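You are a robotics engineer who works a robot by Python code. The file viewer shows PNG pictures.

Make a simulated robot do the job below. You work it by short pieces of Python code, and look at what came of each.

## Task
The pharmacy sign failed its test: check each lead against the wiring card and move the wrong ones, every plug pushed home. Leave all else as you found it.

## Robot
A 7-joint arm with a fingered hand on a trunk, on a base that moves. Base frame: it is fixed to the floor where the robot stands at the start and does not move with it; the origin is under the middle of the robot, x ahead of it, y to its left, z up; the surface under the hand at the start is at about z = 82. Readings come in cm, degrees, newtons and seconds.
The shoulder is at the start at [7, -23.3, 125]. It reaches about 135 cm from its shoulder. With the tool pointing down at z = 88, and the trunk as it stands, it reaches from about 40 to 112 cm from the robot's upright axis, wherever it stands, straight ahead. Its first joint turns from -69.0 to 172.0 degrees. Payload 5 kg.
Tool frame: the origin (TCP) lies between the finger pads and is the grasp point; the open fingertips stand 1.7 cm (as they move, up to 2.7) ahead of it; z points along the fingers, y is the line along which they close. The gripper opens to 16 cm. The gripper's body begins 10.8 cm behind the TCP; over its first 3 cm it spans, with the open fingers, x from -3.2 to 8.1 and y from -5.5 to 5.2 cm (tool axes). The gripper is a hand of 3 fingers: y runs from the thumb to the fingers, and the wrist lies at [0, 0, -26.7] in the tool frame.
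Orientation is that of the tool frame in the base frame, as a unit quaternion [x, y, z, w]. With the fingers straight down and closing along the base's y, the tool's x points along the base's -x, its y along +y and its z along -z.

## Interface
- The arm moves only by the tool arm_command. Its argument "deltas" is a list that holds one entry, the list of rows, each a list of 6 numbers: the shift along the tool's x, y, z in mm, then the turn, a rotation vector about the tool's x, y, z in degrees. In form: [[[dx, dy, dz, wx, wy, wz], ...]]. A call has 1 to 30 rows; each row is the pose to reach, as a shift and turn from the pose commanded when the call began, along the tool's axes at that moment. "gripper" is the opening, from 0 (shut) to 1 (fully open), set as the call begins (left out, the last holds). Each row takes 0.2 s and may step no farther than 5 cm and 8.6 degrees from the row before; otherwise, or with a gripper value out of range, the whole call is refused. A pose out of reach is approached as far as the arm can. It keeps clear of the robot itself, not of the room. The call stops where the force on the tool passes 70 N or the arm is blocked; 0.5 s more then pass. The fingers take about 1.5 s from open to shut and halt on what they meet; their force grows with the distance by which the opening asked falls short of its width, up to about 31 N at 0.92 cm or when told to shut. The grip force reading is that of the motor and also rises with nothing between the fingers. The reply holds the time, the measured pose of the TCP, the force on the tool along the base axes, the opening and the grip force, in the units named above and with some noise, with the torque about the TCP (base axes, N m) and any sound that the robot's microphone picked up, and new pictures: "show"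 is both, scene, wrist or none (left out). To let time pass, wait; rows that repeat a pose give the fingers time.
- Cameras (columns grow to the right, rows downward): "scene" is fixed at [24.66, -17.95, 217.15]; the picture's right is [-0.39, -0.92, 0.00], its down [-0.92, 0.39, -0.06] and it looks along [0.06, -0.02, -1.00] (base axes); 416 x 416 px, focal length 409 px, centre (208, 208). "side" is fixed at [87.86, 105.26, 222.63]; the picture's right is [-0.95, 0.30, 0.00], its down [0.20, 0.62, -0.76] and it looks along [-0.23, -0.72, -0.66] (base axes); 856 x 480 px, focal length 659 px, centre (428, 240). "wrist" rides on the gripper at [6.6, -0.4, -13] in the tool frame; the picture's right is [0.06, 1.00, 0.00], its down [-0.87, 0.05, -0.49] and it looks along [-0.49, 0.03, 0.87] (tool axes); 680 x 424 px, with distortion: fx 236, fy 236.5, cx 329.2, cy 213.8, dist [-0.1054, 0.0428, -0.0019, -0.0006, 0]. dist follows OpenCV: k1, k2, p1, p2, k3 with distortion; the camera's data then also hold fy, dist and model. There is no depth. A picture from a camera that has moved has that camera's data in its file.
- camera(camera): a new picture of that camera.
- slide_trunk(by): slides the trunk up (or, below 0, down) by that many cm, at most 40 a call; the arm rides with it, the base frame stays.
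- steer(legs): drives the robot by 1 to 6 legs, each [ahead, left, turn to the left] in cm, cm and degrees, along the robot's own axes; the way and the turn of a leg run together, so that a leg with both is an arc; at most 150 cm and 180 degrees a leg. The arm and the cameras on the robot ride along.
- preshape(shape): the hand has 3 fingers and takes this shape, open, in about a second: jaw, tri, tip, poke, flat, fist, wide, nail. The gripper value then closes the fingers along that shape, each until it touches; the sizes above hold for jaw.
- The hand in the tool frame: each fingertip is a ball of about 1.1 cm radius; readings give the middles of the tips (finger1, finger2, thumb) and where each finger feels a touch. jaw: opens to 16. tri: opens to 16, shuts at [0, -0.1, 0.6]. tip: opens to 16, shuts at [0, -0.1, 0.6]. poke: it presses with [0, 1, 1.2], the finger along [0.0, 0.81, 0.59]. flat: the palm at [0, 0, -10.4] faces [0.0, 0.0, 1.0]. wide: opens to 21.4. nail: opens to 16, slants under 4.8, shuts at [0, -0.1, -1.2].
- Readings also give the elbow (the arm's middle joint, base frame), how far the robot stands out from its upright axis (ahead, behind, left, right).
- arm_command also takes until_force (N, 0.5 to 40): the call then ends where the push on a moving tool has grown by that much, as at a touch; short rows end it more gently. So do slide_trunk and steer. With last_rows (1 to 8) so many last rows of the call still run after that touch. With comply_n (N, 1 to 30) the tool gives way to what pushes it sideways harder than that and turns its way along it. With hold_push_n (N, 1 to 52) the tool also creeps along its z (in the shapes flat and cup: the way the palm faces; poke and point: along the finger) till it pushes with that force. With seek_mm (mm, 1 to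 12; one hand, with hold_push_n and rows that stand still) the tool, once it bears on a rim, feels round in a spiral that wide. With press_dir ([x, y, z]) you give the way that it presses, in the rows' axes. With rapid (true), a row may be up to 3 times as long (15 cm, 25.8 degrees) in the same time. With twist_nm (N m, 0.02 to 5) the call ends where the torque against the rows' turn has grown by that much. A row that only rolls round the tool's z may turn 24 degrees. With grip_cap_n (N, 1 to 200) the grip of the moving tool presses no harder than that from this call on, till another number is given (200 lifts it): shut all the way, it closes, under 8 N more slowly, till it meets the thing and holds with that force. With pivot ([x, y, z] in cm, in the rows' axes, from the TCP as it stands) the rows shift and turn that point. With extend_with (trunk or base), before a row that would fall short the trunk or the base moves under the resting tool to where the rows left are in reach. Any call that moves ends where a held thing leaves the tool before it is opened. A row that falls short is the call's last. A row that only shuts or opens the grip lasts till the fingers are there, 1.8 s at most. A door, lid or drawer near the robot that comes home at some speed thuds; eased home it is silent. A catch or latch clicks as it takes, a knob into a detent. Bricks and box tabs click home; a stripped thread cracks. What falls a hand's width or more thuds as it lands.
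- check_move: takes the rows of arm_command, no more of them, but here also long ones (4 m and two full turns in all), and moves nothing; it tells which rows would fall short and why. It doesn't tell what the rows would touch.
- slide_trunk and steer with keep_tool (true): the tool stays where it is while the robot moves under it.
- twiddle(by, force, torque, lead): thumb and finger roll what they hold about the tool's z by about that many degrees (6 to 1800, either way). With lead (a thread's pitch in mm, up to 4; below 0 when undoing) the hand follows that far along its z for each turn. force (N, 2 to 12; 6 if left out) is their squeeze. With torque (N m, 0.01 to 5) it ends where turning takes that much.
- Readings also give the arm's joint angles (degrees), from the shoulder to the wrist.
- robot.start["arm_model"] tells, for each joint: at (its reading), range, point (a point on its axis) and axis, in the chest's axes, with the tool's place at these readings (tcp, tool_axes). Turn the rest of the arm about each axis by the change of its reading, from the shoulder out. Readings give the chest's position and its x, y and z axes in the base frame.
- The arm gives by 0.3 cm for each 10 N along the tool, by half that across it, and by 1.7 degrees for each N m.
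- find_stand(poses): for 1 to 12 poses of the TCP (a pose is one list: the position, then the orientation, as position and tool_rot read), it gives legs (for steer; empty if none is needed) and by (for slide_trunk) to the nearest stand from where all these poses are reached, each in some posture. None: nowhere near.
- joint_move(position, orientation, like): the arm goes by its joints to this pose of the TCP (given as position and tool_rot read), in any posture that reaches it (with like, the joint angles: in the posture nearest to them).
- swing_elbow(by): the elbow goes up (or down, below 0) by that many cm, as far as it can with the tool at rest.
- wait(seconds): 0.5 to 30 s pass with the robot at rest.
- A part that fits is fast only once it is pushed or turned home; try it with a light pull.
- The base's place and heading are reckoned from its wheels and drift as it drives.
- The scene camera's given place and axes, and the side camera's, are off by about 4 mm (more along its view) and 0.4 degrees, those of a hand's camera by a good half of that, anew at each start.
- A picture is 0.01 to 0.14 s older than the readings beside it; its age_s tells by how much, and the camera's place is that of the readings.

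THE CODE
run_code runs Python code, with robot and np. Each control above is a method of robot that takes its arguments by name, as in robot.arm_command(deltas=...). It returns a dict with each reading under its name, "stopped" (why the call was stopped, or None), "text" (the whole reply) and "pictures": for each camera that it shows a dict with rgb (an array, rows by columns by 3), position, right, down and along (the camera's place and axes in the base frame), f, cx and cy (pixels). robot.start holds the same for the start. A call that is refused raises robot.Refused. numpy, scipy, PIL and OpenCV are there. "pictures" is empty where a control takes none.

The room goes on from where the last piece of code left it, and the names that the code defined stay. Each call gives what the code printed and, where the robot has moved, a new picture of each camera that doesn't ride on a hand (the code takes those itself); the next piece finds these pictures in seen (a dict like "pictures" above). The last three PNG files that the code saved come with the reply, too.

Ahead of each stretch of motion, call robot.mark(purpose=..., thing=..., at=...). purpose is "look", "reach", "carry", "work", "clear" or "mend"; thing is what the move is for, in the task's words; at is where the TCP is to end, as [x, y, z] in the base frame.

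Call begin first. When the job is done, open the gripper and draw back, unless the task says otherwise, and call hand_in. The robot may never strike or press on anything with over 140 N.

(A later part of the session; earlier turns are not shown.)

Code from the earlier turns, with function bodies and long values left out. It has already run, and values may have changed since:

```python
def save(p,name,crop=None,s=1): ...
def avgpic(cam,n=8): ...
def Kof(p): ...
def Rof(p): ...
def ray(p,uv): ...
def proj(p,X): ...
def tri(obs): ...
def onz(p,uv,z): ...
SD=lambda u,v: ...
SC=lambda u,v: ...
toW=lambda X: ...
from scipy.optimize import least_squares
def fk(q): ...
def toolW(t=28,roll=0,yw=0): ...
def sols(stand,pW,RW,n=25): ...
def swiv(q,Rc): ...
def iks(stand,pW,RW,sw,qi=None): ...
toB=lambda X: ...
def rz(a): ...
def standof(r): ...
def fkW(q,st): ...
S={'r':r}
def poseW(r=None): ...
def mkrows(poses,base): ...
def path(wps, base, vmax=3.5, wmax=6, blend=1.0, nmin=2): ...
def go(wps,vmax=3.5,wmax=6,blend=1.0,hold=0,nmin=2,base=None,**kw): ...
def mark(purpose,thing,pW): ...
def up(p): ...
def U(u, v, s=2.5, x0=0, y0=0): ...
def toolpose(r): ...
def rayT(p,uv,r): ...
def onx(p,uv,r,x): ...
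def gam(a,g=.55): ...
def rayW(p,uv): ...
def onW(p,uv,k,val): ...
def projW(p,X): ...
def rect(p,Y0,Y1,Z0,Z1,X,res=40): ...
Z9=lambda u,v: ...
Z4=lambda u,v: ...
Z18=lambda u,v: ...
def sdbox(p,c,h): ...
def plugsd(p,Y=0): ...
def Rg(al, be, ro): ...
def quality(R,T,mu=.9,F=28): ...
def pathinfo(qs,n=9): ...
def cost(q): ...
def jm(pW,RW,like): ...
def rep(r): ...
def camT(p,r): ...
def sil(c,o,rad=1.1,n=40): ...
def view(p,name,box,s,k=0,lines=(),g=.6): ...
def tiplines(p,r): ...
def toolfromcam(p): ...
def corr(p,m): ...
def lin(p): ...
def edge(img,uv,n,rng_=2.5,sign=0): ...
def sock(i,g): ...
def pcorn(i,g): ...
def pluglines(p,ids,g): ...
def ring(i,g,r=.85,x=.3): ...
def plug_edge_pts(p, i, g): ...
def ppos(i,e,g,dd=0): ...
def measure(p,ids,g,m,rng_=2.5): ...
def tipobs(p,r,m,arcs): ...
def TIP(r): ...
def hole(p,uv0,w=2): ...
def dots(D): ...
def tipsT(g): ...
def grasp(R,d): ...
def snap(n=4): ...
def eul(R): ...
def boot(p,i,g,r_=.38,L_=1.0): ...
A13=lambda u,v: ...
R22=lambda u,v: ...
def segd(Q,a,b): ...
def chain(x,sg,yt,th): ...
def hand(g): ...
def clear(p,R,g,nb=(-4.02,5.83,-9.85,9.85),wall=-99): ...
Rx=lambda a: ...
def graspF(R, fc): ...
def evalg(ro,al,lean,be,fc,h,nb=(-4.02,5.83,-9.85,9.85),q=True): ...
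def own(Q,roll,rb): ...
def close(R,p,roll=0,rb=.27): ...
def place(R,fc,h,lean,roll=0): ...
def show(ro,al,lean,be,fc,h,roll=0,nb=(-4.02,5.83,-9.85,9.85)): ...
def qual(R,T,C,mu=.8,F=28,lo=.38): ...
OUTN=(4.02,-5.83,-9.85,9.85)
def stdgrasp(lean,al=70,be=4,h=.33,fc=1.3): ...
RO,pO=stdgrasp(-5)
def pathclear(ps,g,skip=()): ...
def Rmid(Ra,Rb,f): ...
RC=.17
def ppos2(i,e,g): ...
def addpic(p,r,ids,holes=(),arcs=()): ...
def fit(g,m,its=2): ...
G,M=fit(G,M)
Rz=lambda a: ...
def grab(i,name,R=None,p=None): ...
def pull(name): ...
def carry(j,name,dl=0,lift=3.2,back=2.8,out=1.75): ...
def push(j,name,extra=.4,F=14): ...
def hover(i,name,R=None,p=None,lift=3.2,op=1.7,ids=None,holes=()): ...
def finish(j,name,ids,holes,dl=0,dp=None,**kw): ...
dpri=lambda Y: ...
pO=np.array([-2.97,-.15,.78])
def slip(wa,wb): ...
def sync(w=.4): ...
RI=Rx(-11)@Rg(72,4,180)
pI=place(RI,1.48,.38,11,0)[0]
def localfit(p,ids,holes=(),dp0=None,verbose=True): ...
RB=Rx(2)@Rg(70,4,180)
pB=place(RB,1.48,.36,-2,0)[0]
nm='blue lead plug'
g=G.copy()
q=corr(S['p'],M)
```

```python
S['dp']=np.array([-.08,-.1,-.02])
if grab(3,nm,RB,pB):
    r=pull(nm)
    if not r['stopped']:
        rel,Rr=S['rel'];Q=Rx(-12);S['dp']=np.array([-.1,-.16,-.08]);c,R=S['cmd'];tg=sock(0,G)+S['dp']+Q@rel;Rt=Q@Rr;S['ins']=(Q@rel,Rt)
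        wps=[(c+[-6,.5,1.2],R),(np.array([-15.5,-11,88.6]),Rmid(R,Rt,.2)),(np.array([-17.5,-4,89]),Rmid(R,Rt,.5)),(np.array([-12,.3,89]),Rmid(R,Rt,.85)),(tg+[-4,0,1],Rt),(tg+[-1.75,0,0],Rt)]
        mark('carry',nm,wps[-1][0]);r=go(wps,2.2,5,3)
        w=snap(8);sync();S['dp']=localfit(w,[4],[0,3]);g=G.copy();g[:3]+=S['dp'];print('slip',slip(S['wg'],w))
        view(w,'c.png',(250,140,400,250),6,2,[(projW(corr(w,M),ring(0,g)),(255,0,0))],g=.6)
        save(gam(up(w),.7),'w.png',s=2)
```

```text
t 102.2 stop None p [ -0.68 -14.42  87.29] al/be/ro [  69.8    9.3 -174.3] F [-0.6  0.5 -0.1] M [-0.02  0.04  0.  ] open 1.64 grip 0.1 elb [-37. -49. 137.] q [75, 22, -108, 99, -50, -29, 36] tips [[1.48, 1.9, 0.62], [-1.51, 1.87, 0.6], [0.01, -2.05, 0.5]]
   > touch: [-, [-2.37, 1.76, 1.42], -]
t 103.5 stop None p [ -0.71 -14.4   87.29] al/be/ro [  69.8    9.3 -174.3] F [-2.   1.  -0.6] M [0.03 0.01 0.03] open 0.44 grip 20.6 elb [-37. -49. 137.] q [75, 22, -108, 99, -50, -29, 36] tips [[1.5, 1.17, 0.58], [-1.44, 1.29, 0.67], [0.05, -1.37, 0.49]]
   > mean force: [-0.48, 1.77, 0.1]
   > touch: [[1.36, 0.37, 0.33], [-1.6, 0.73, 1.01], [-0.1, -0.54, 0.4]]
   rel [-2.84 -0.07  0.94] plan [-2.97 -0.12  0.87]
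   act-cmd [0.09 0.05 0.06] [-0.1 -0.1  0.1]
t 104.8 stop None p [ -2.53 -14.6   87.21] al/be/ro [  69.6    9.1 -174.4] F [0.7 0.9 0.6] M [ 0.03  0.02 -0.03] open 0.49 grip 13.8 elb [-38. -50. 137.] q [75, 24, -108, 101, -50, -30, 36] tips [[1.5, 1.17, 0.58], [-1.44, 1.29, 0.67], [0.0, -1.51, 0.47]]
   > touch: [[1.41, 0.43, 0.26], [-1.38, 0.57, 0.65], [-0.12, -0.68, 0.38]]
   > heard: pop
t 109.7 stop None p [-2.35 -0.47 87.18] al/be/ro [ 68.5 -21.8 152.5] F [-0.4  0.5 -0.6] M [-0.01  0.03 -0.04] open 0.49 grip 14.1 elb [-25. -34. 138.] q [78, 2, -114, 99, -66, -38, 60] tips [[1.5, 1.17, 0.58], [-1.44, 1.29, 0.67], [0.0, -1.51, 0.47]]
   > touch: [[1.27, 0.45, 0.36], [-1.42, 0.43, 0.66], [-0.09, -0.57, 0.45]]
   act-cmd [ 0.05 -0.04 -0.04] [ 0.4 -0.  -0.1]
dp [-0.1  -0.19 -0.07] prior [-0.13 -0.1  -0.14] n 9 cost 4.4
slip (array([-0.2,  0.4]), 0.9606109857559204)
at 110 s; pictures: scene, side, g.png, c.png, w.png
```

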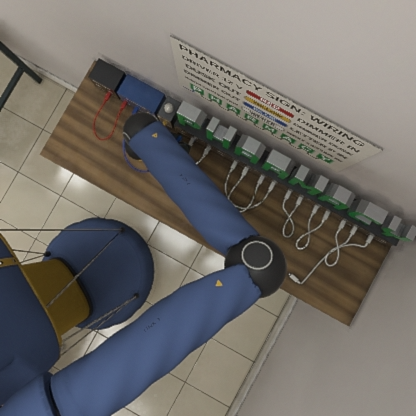

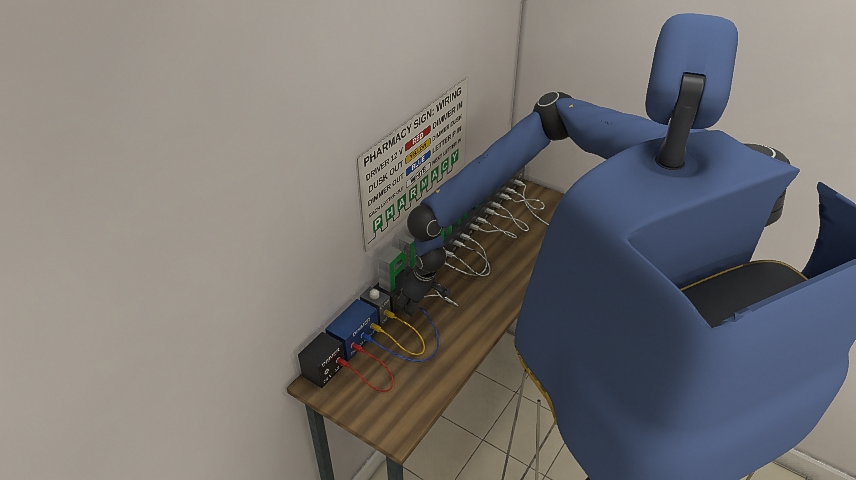

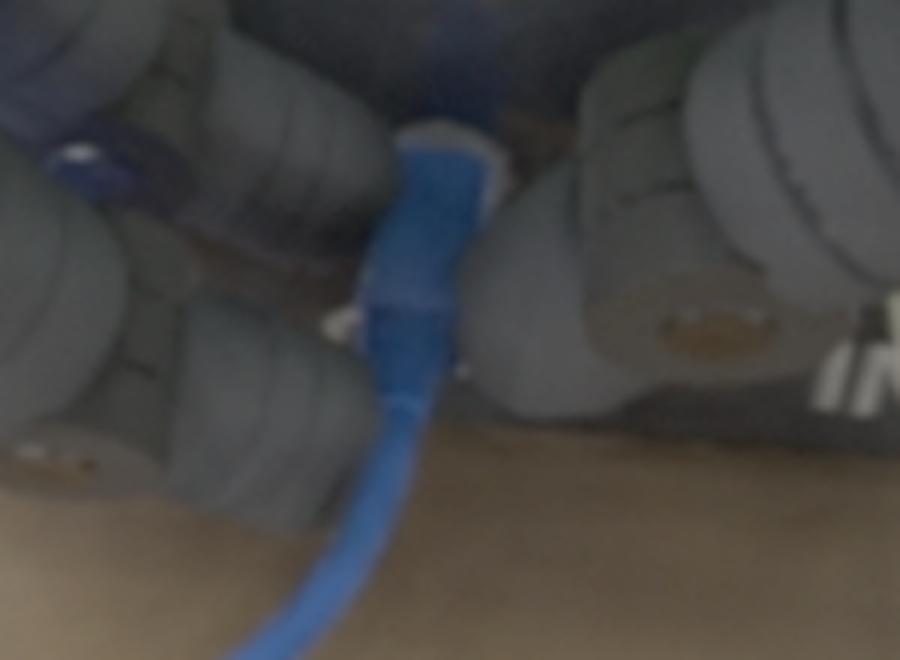

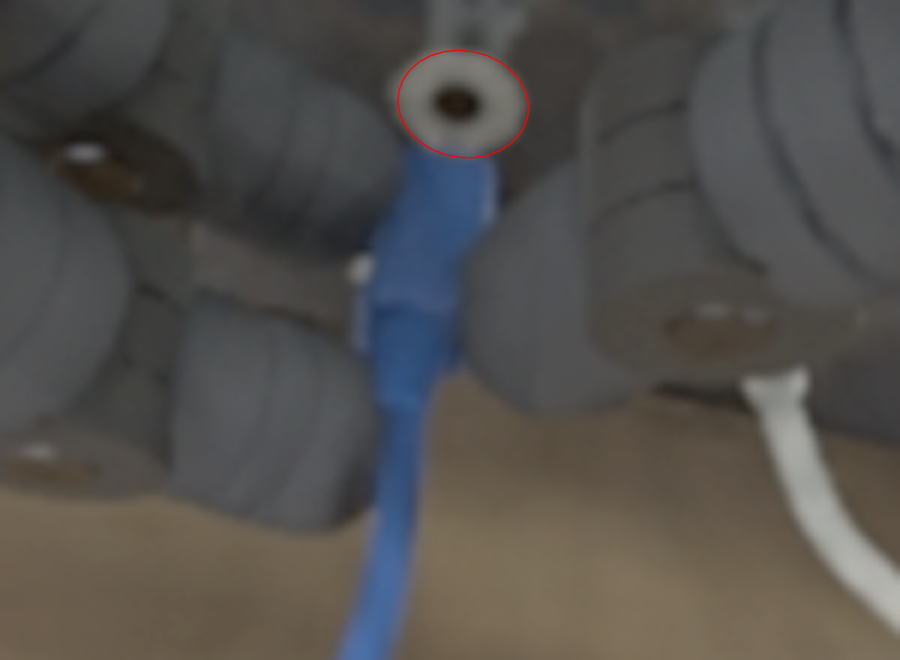

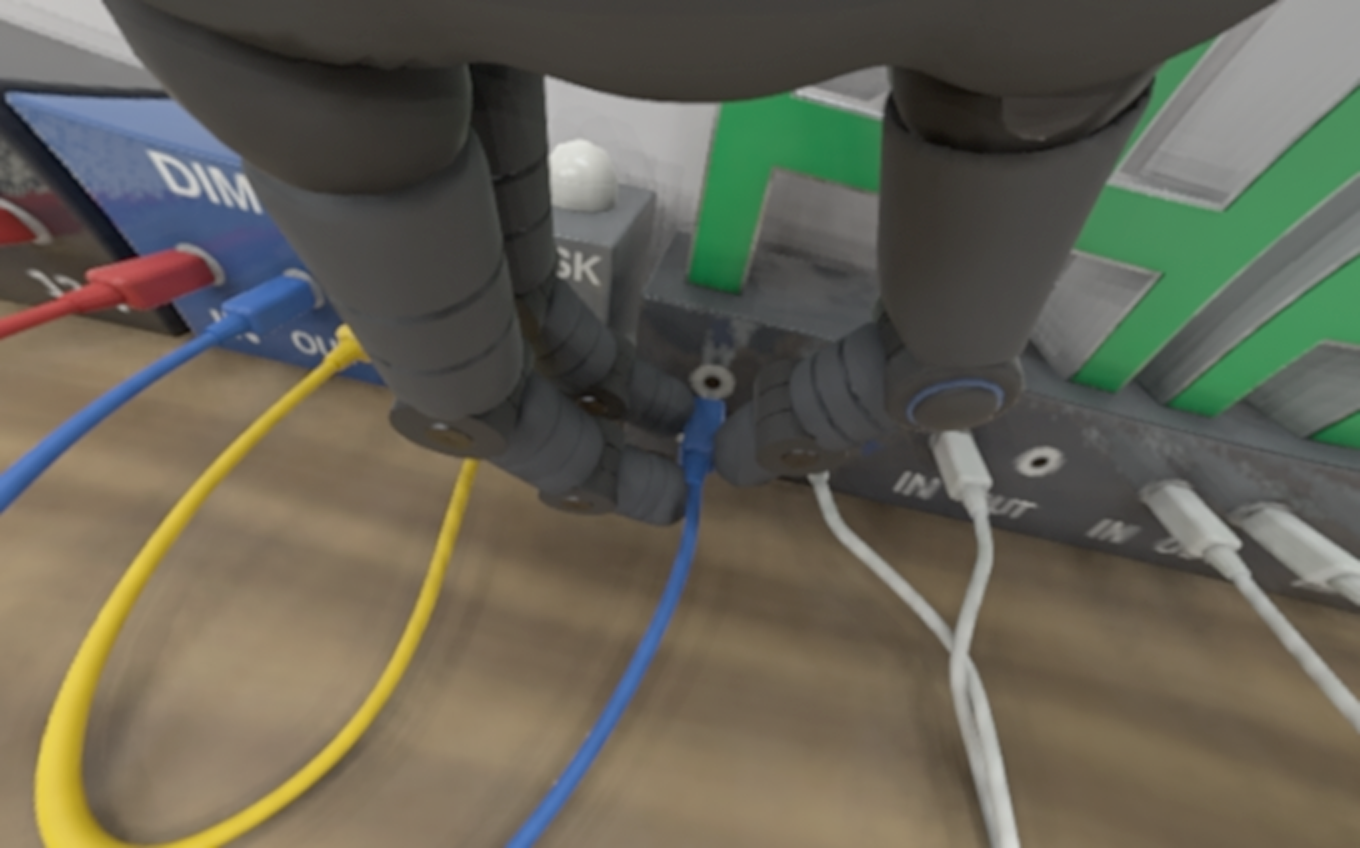

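```python
S['dp']=np.array([-.1,-.13,-.07])
r=push(0,nm,extra=.3)
if 'snap' in r['text']:
    S['dp']=dpri(-34)+[0,-.05,.05];S['dy']=-.05;nm='white lead plug in letter R OUT';S['col']='white'
    r=hover(7,nm,RO,pO,op=1.6,ids=[7,10,11,4])
    save(gam(up(S['p']),.7),'w.png',s=2)
```

```text
lateral corr [1.7  0.07 0.05]
t 112.1 stop stopped in row 9: the force on the tool changed by as much as was asked; the commanded pose now lies on the row's line, as far along as the tool got p [-0.77 -0.44 87.32] al/be/ro [ 68.4 -22.6 151.6] F [ 0.8 -0.5 -2. ] M [0. 0. 0.] open 0.52 grip 20.1 elb [-24. -34. 138.] q [78, 2, -114, 97, -66, -37, 59] tips [[1.53, 1.13, 0.63], [-1.44, 1.29, 0.67], [0.05, -1.39, 0.37]]
   > touch: [[1.3, 0.44, 0.2], [-1.41, 0.47, 0.68], [-0.12, -0.56, 0.34]]
   > stopped in row 9: the force on the tool changed by as much as was asked; the commanded pose now lies on the row's line, as far along as the tool got
   short of seat [ 0.15 -0.03 -0.07]
at 112 s; pictures: scene, side, b.png
```

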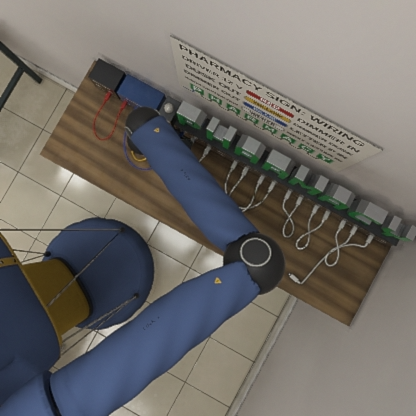

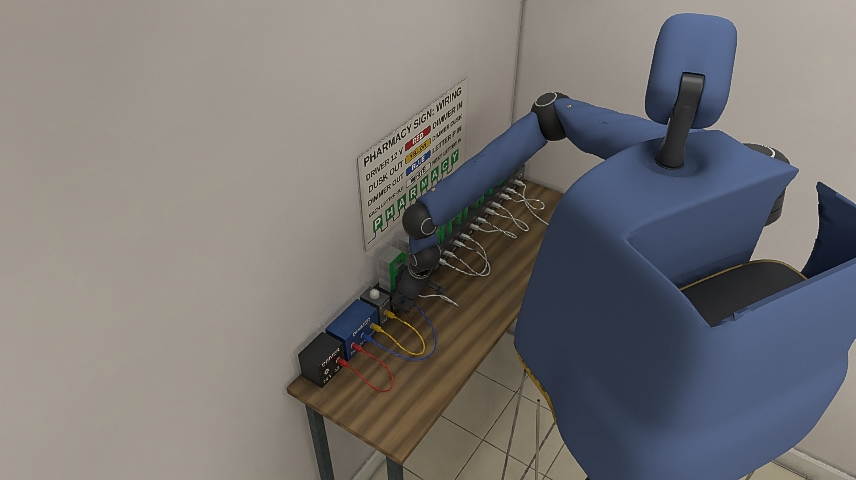

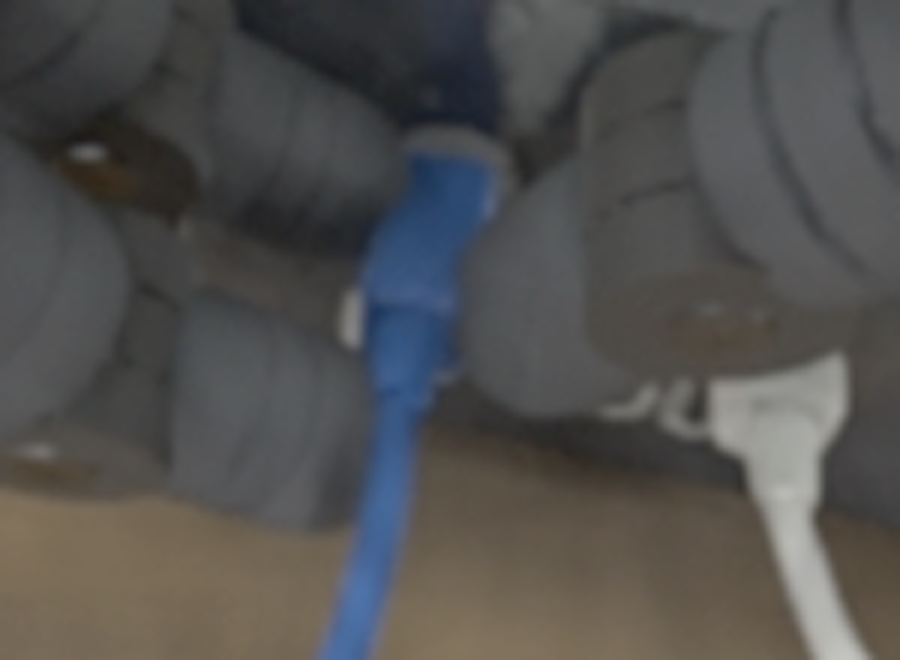

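```python
sync();c,R=S['cmd'];mark('work','blue lead plug',c+[.2,0,0])
r=go([(c+[.62,0,-.05],R)],vmax=.2,until_force=24)
w=snap(4);print((sock(0,G)+S['dp']+S['ins'][0]-S['act'][0]).round(2));view(w,'b.png',(250,140,400,250),6,2,g=.6)
```

```text
t 113.5 stop None p [-0.87 -0.5  87.38] al/be/ro [ 68.4 -22.6 151.6] F [-12.6  -2.1   0.3] M [-0.05  0.05  0.01] open 0.52 grip 19.8 elb [-24. -33. 138.] q [77, 2, -114, 96, -66, -37, 58] tips [[1.53, 1.13, 0.63], [-1.44, 1.29, 0.67], [0.05, -1.39, 0.37]]
   > touch: [[1.26, 0.51, 0.24], [-1.62, 0.63, 1.05], [-0.13, -0.56, 0.38]]
   > heard: snap
[ 0.05 -0.01  0.1 ]
at 114 s; pictures: scene, side, b.png
```

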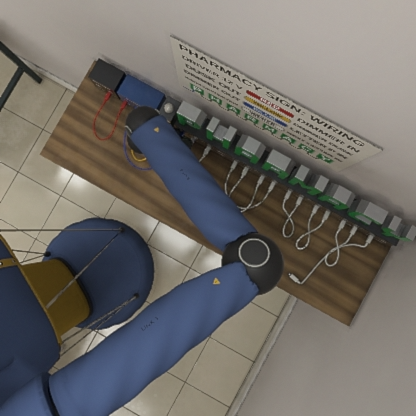

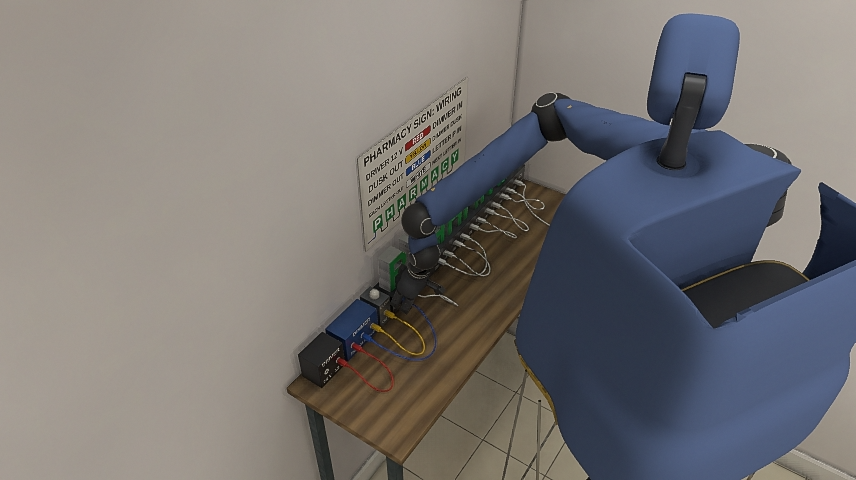

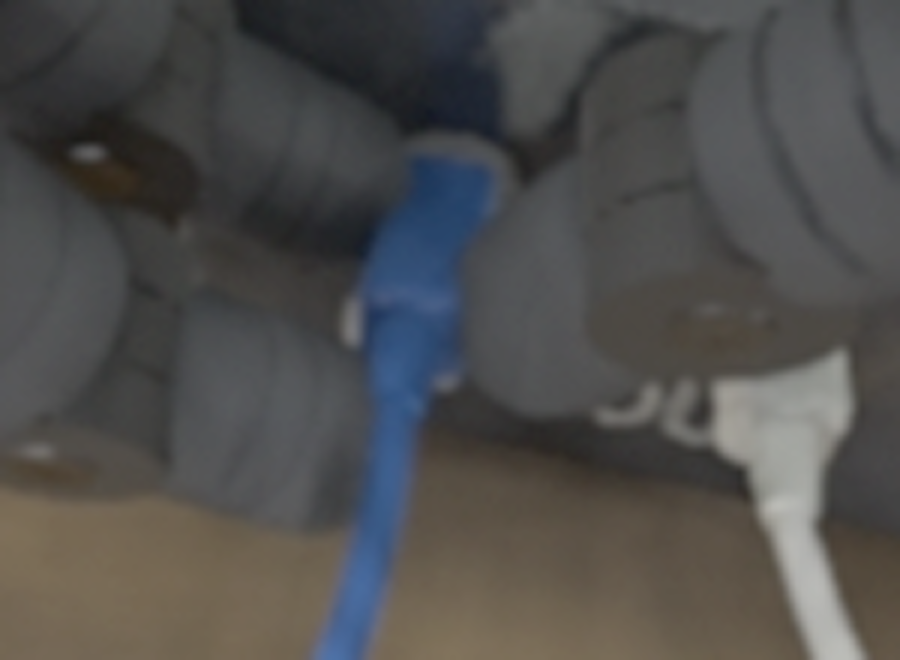

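```python
_push=push
def push(j,name,extra=.45,F=23): return _push(j,name,extra,F)
S['dp']=dpri(-34)+[0,-.05,.05];S['dy']=-.05;nm='white lead plug in letter R OUT';S['col']='white'
pO=np.array([-3.02,-.15,.78])
r=hover(7,nm,RO,pO,op=1.6,ids=[7,10,11,4])
save(gam(up(S['p']),.7),'w.png',s=2)
sc4=avgpic('scene');save(gam(sc4['rgb']),'sc.png',(90,80,310,250),6)
```

```text
act-cmd [-0.17  0.04 -0.13] [-0.   0.2 -0.2]
t 119.3 stop None p [ -1.31 -34.17  89.48] al/be/ro [  68.8   17.  -166.1] F [ 0.3 -0.6 -0.2] M [-0.    0.03 -0.03] open 1.64 grip 0.1 elb [-47. -57. 143.] q [81, 36, -112, 95, -42, -14, 21] tips [[1.43, 1.92, 0.57], [-1.53, 1.95, 0.54], [-0.02, -2.05, 0.54]]
   act-cmd [-0.13  0.04 -0.01] [ 0.  -0.3  0.2]
dp [-0.27  0.1  -0.03] prior [-0.06 -0.05  0.14] n 28 cost 3.4
at 119 s; pictures: scene, side, a.png, w.png, sc.png
```

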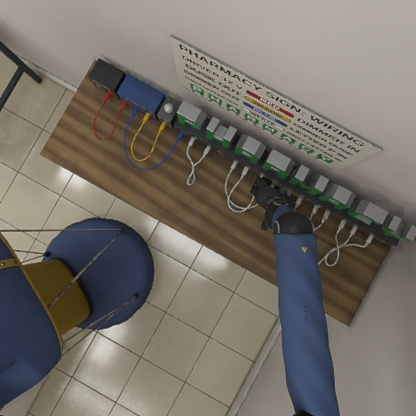

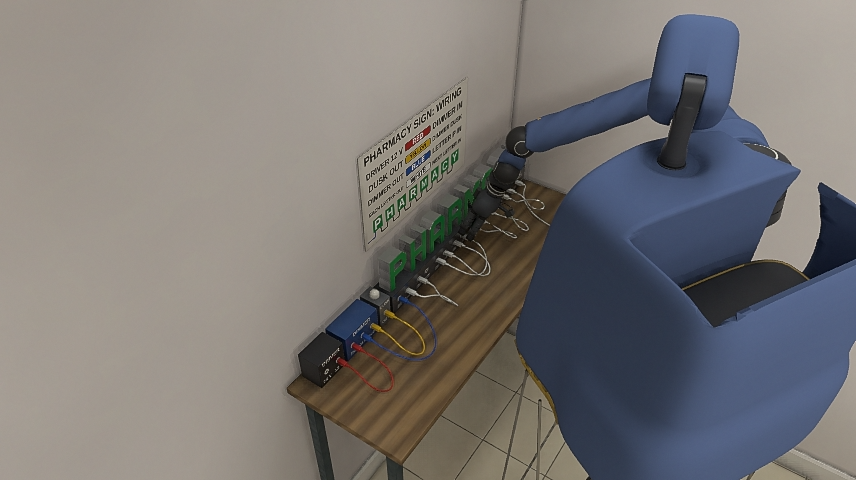

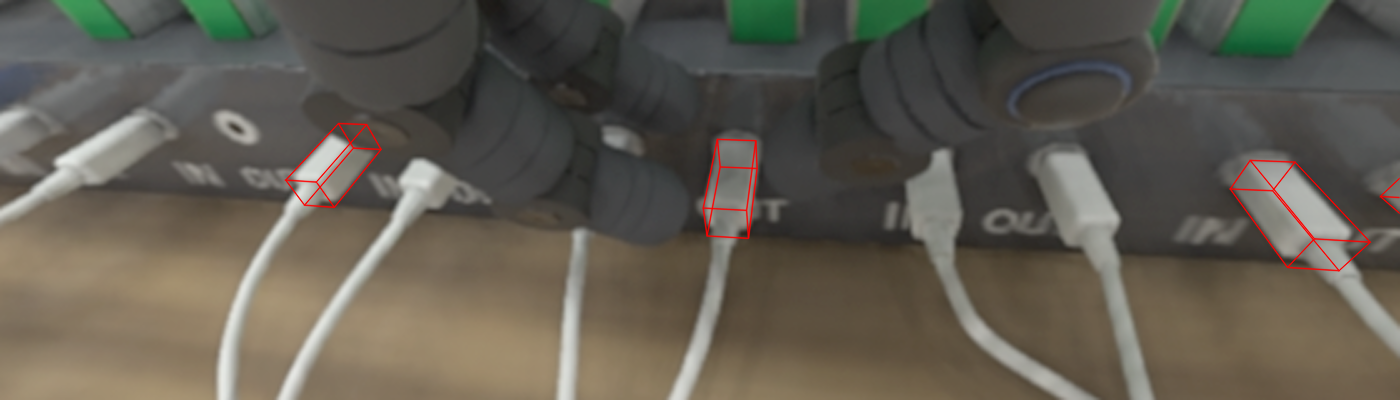

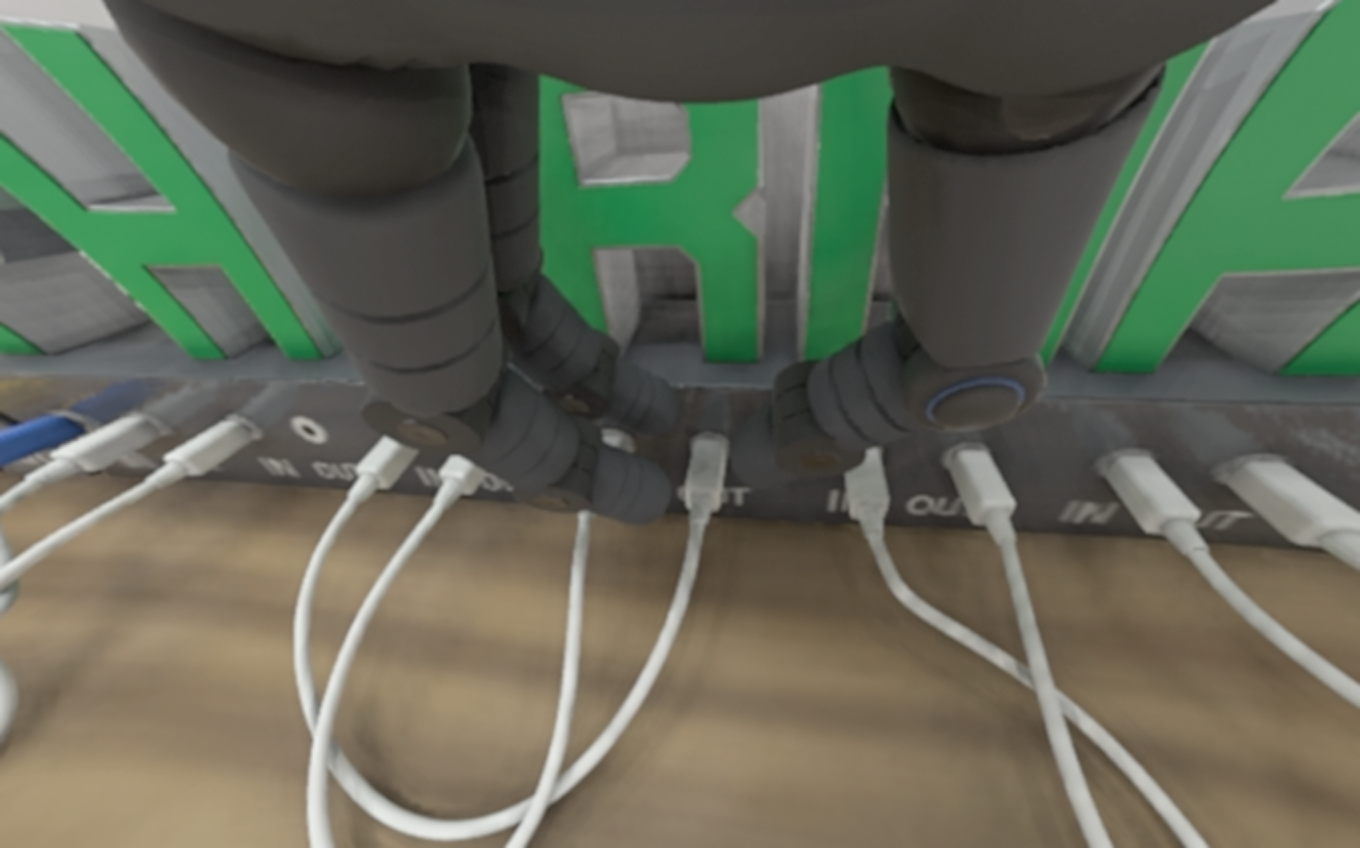

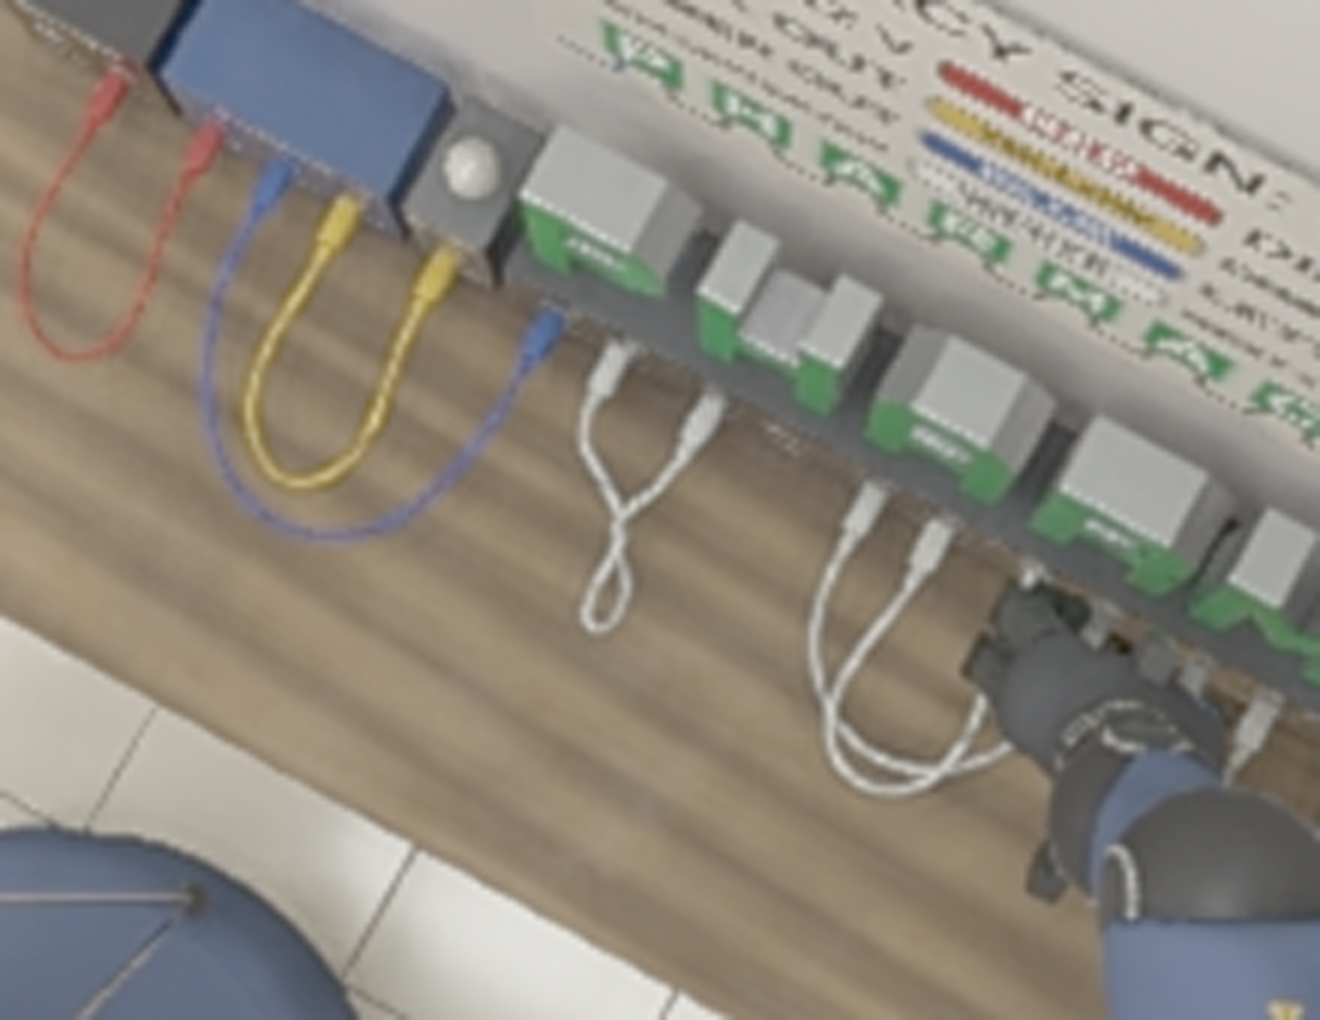

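```python
def carry(j,name,dl=0,lift=3.2,back=2.8,out=1.75,back0=None):
    rel,Rr=S['rel'];Q=Rx(-dl);c,R=S['cmd'];tg=sock(j,G)+S['dp']+Q@rel;Rt=Q@Rr;sg=np.sign(tg[1]-c[1])
    b0=back if back0 is None else back0
    wps=[(c+[-(b0-1.6)*.6,0,lift*(.75 if back0 is None else .4)],R),(c+[-(b0-1.6),sg*2,lift],R),(tg+[-(back+b0)/2,-sg*2,lift],Rt),(tg+[-out-.3-(b0-back)*.15,0,lift*.6],Rt),(tg+[-out,0,0],Rt)]
    mark('carry',name,wps[-1][0]);S['ins']=(Q@rel,Rt)
    return go(wps,2.2,5,1.5 if back0 is None else 3)
if grab(7,nm,RO,pO+[.05,0,0]):
    S['dy']=-.1
    r=finish(3,nm,[6,1],[3],dp=[-.1,-.08,-.02],back0=9,lift=3.5)
    save(gam(up(S['p']),.7),'w.png',s=2)
```

```text
t 120.9 stop None p [ -1.21 -33.94  87.1 ] al/be/ro [  68.7   17.1 -166.1] F [ 0.3 -0.5 -0.3] M [-0.   -0.02 -0.03] open 1.64 grip 0.0 elb [-46. -56. 142.] q [79, 35, -112, 93, -40, -14, 20] tips [[1.43, 1.92, 0.57], [-1.53, 1.95, 0.54], [-0.02, -2.05, 0.54]]
t 122.0 stop None p [ -1.24 -33.96  87.09] al/be/ro [  68.8   17.  -166.1] F [-1.1  1.8  0.9] M [ 0.01 -0.03  0.  ] open 0.39 grip 15.2 elb [-46. -56. 142.] q [79, 35, -112, 93, -40, -14, 20] tips [[1.41, 0.83, 0.8], [-1.5, 1.39, 0.71], [0.04, -1.81, 0.55]]
   > mean force: [0.15, 0.37, 0.4]
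   > touch: [[1.14, 0.1, 0.64], [-1.51, 0.44, 0.76], [-0.01, -0.89, 0.63]]
   rel [-3.1  -0.27  0.8 ] plan [-2.97 -0.15  0.78]
   act-cmd [-0.17 -0.12  0.02] [-0.1 -0.2  0. ]
t 123.5 stop None p [ -2.86 -33.93  87.3 ] al/be/ro [  68.7   16.8 -166.4] F [ 0.4 -0.   0.1] M [-0.01 -0.02 -0.03] open 0.39 grip 19.7 elb [-47. -57. 141.] q [79, 36, -112, 95, -40, -15, 20] tips [[1.47, 0.96, 0.62], [-1.45, 1.29, 0.6], [0.01, -1.65, 0.58]]
   > touch: [[1.01, 0.23, 0.49], [-1.37, 0.56, 0.73], [0.04, -0.77, 0.47]]
   > heard: pop
t 127.5 stop None p [ -2.68 -14.55  87.24] al/be/ro [  68.8   17.  -166.1] F [ 0.1 -0.6  0.9] M [-0.01  0.01  0.05] open 0.39 grip 19.5 elb [-38. -50. 138.] q [77, 24, -111, 102, -46, -27, 36] tips [[1.47, 0.96, 0.62], [-1.45, 1.29, 0.6], [0.02, -1.42, 0.57]]
   > touch: [[1.03, 0.16, 0.46], [-1.36, 0.56, 0.75], [-0.07, -0.76, 0.52]]
   act-cmd [ 0.18 -0.02  0.1 ] [-0.  -0.   0.1]
dp [-0.02 -0.04  0.06] prior [-0.1  -0.1  -0.02] n 12 cost 8.5
   slip px [1.  2.8] 0.84
at 128 s; pictures: scene, side, g.png, c.png, w.png
```

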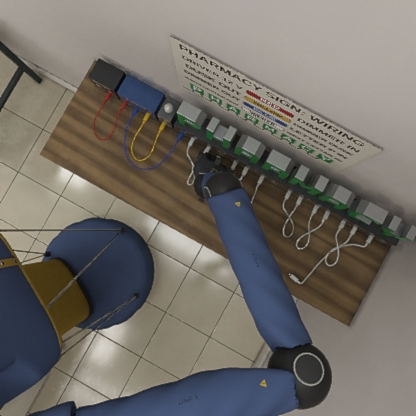

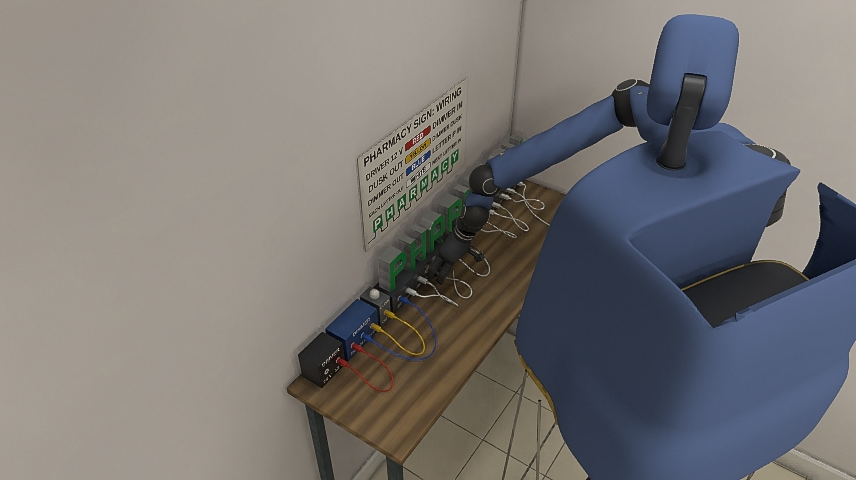

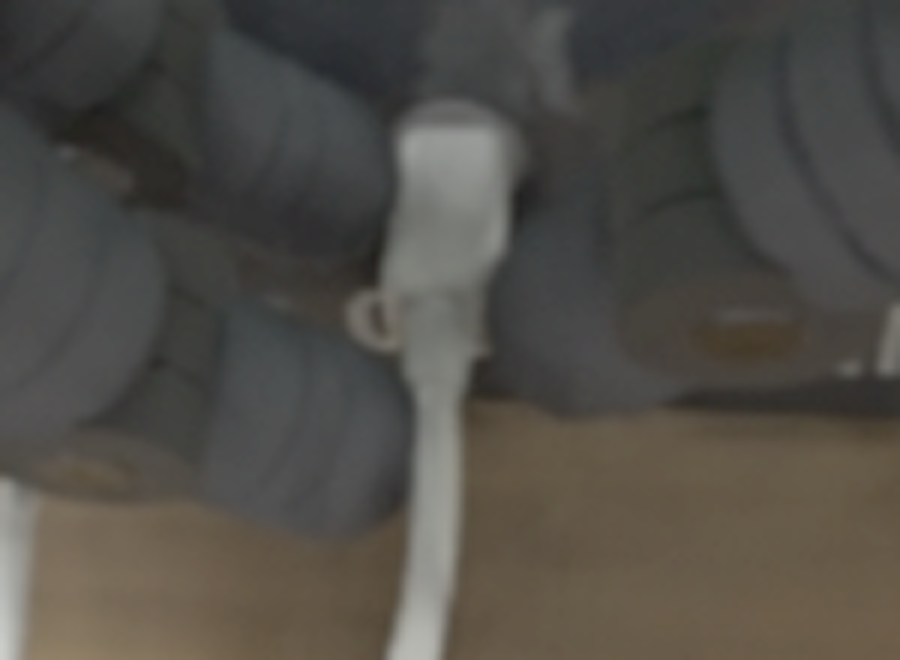

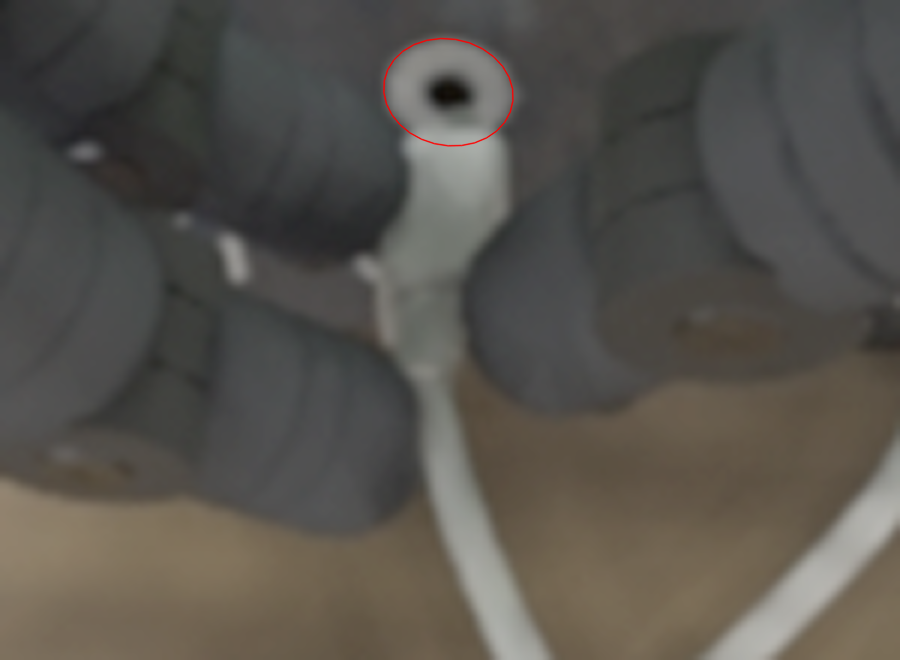

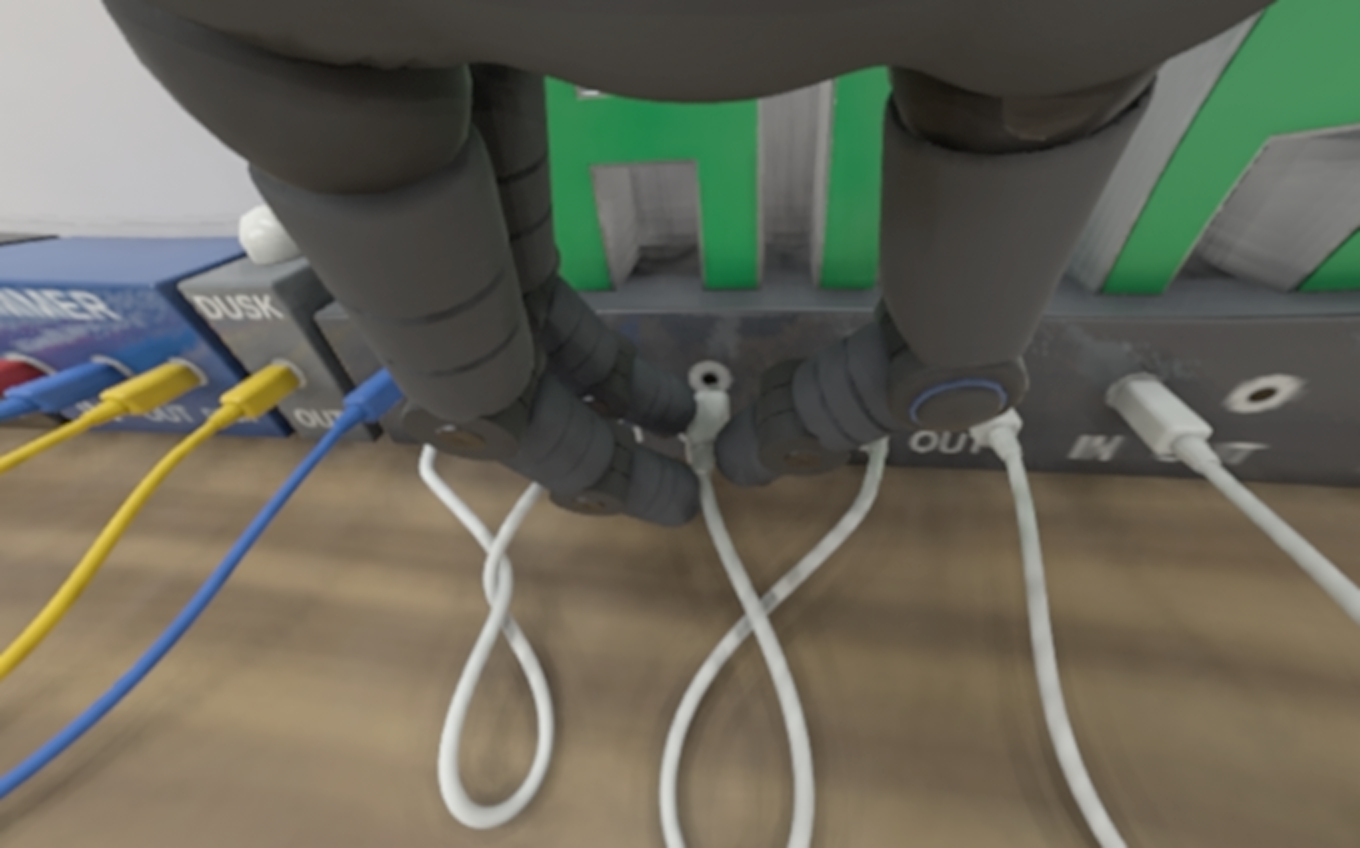

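```python
S['ins']=(S['ins'][0]+[0,.1,.07],S['ins'][1])
r=push(3,nm,extra=.5)
```

```text
lateral corr [1.66 0.16 0.05]
t 129.7 stop None p [ -1.1  -14.43  87.26] al/be/ro [  69.    16.9 -166.3] F [-18.    1.8   1.1] M [0.03 0.05 0.03] open 0.42 grip 19.8 elb [-37. -49. 139.] q [77, 23, -111, 100, -46, -25, 36] tips [[1.47, 0.96, 0.62], [-1.45, 1.29, 0.6], [0.04, -1.53, 0.39]]
   > touch: [[1.11, 0.33, 0.37], [-1.5, 0.48, 0.7], [0.07, -0.73, 0.55]]
   > heard: snap
   short of seat [ 0.21 -0.02  0.04]
at 130 s; pictures: scene, side, b.png
```

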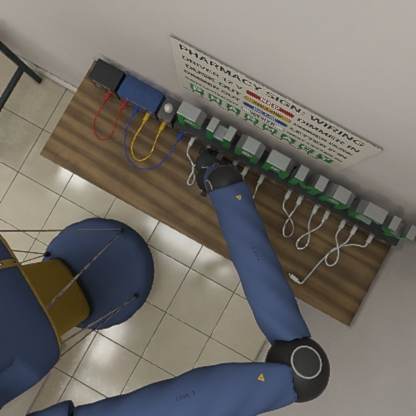

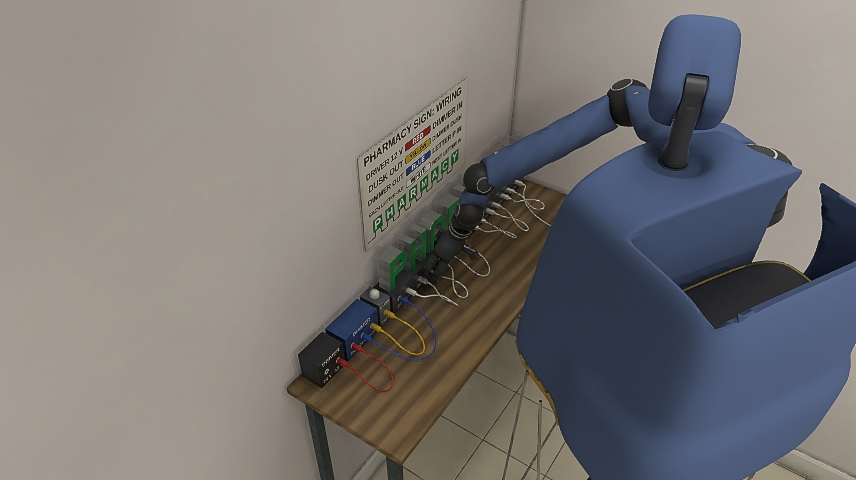

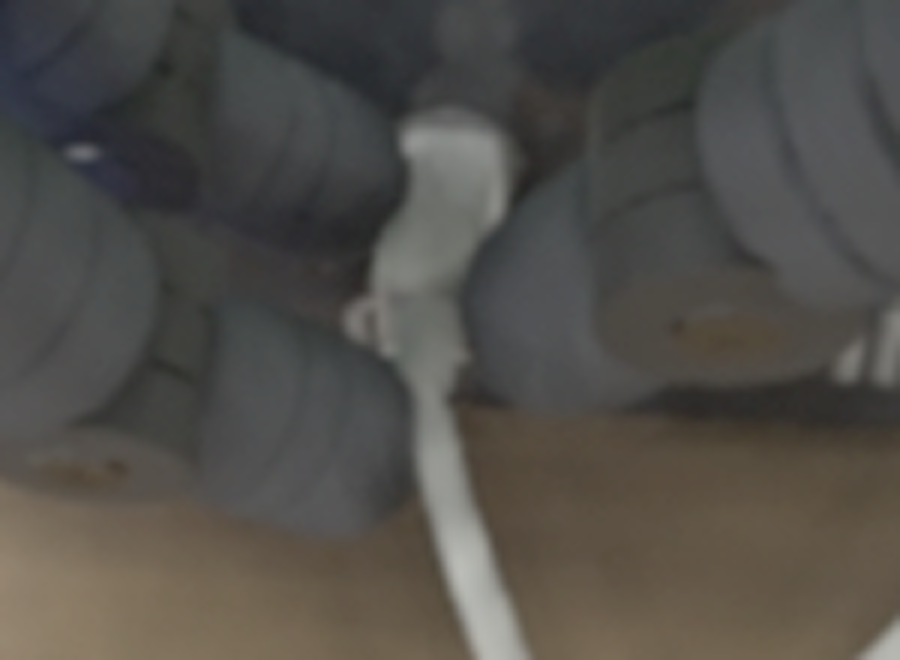

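```python
pO=np.array([-2.93,-.15,.8])
S['dp']=np.array([-.27,.12,0]);S['dy']=.1;nm='white lead plug parked in letter M OUT'
r=hover(9,nm,RO,pO,op=1.6,ids=[9,11,12,6,5])
save(gam(up(S['p']),.7),'w.png',s=2)
```

```text
act-cmd [-0.21 -0.04 -0.01] [0.1 0.3 0.2]
t 136.3 stop None p [ -1.5  -43.51  89.77] al/be/ro [  68.9   16.6 -166.4] F [-1.1  0.   0.4] M [-0.    0.01  0.01] open 1.73 grip 0.0 elb [-50. -59. 143.] q [81, 40, -111, 89, -42, -7, 14] tips [[1.51, 1.77, 0.68], [-1.42, 1.86, 0.61], [0.02, -2.04, 0.53]]
   act-cmd [-0.02  0.06  0.21] [-0.2 -0.2 -0.2]
dp [-0.23 -0.05  0.05] prior [-0.04  0.1   0.22] n 33 cost 10.6
at 136 s; pictures: scene, side, a.png, w.png
```

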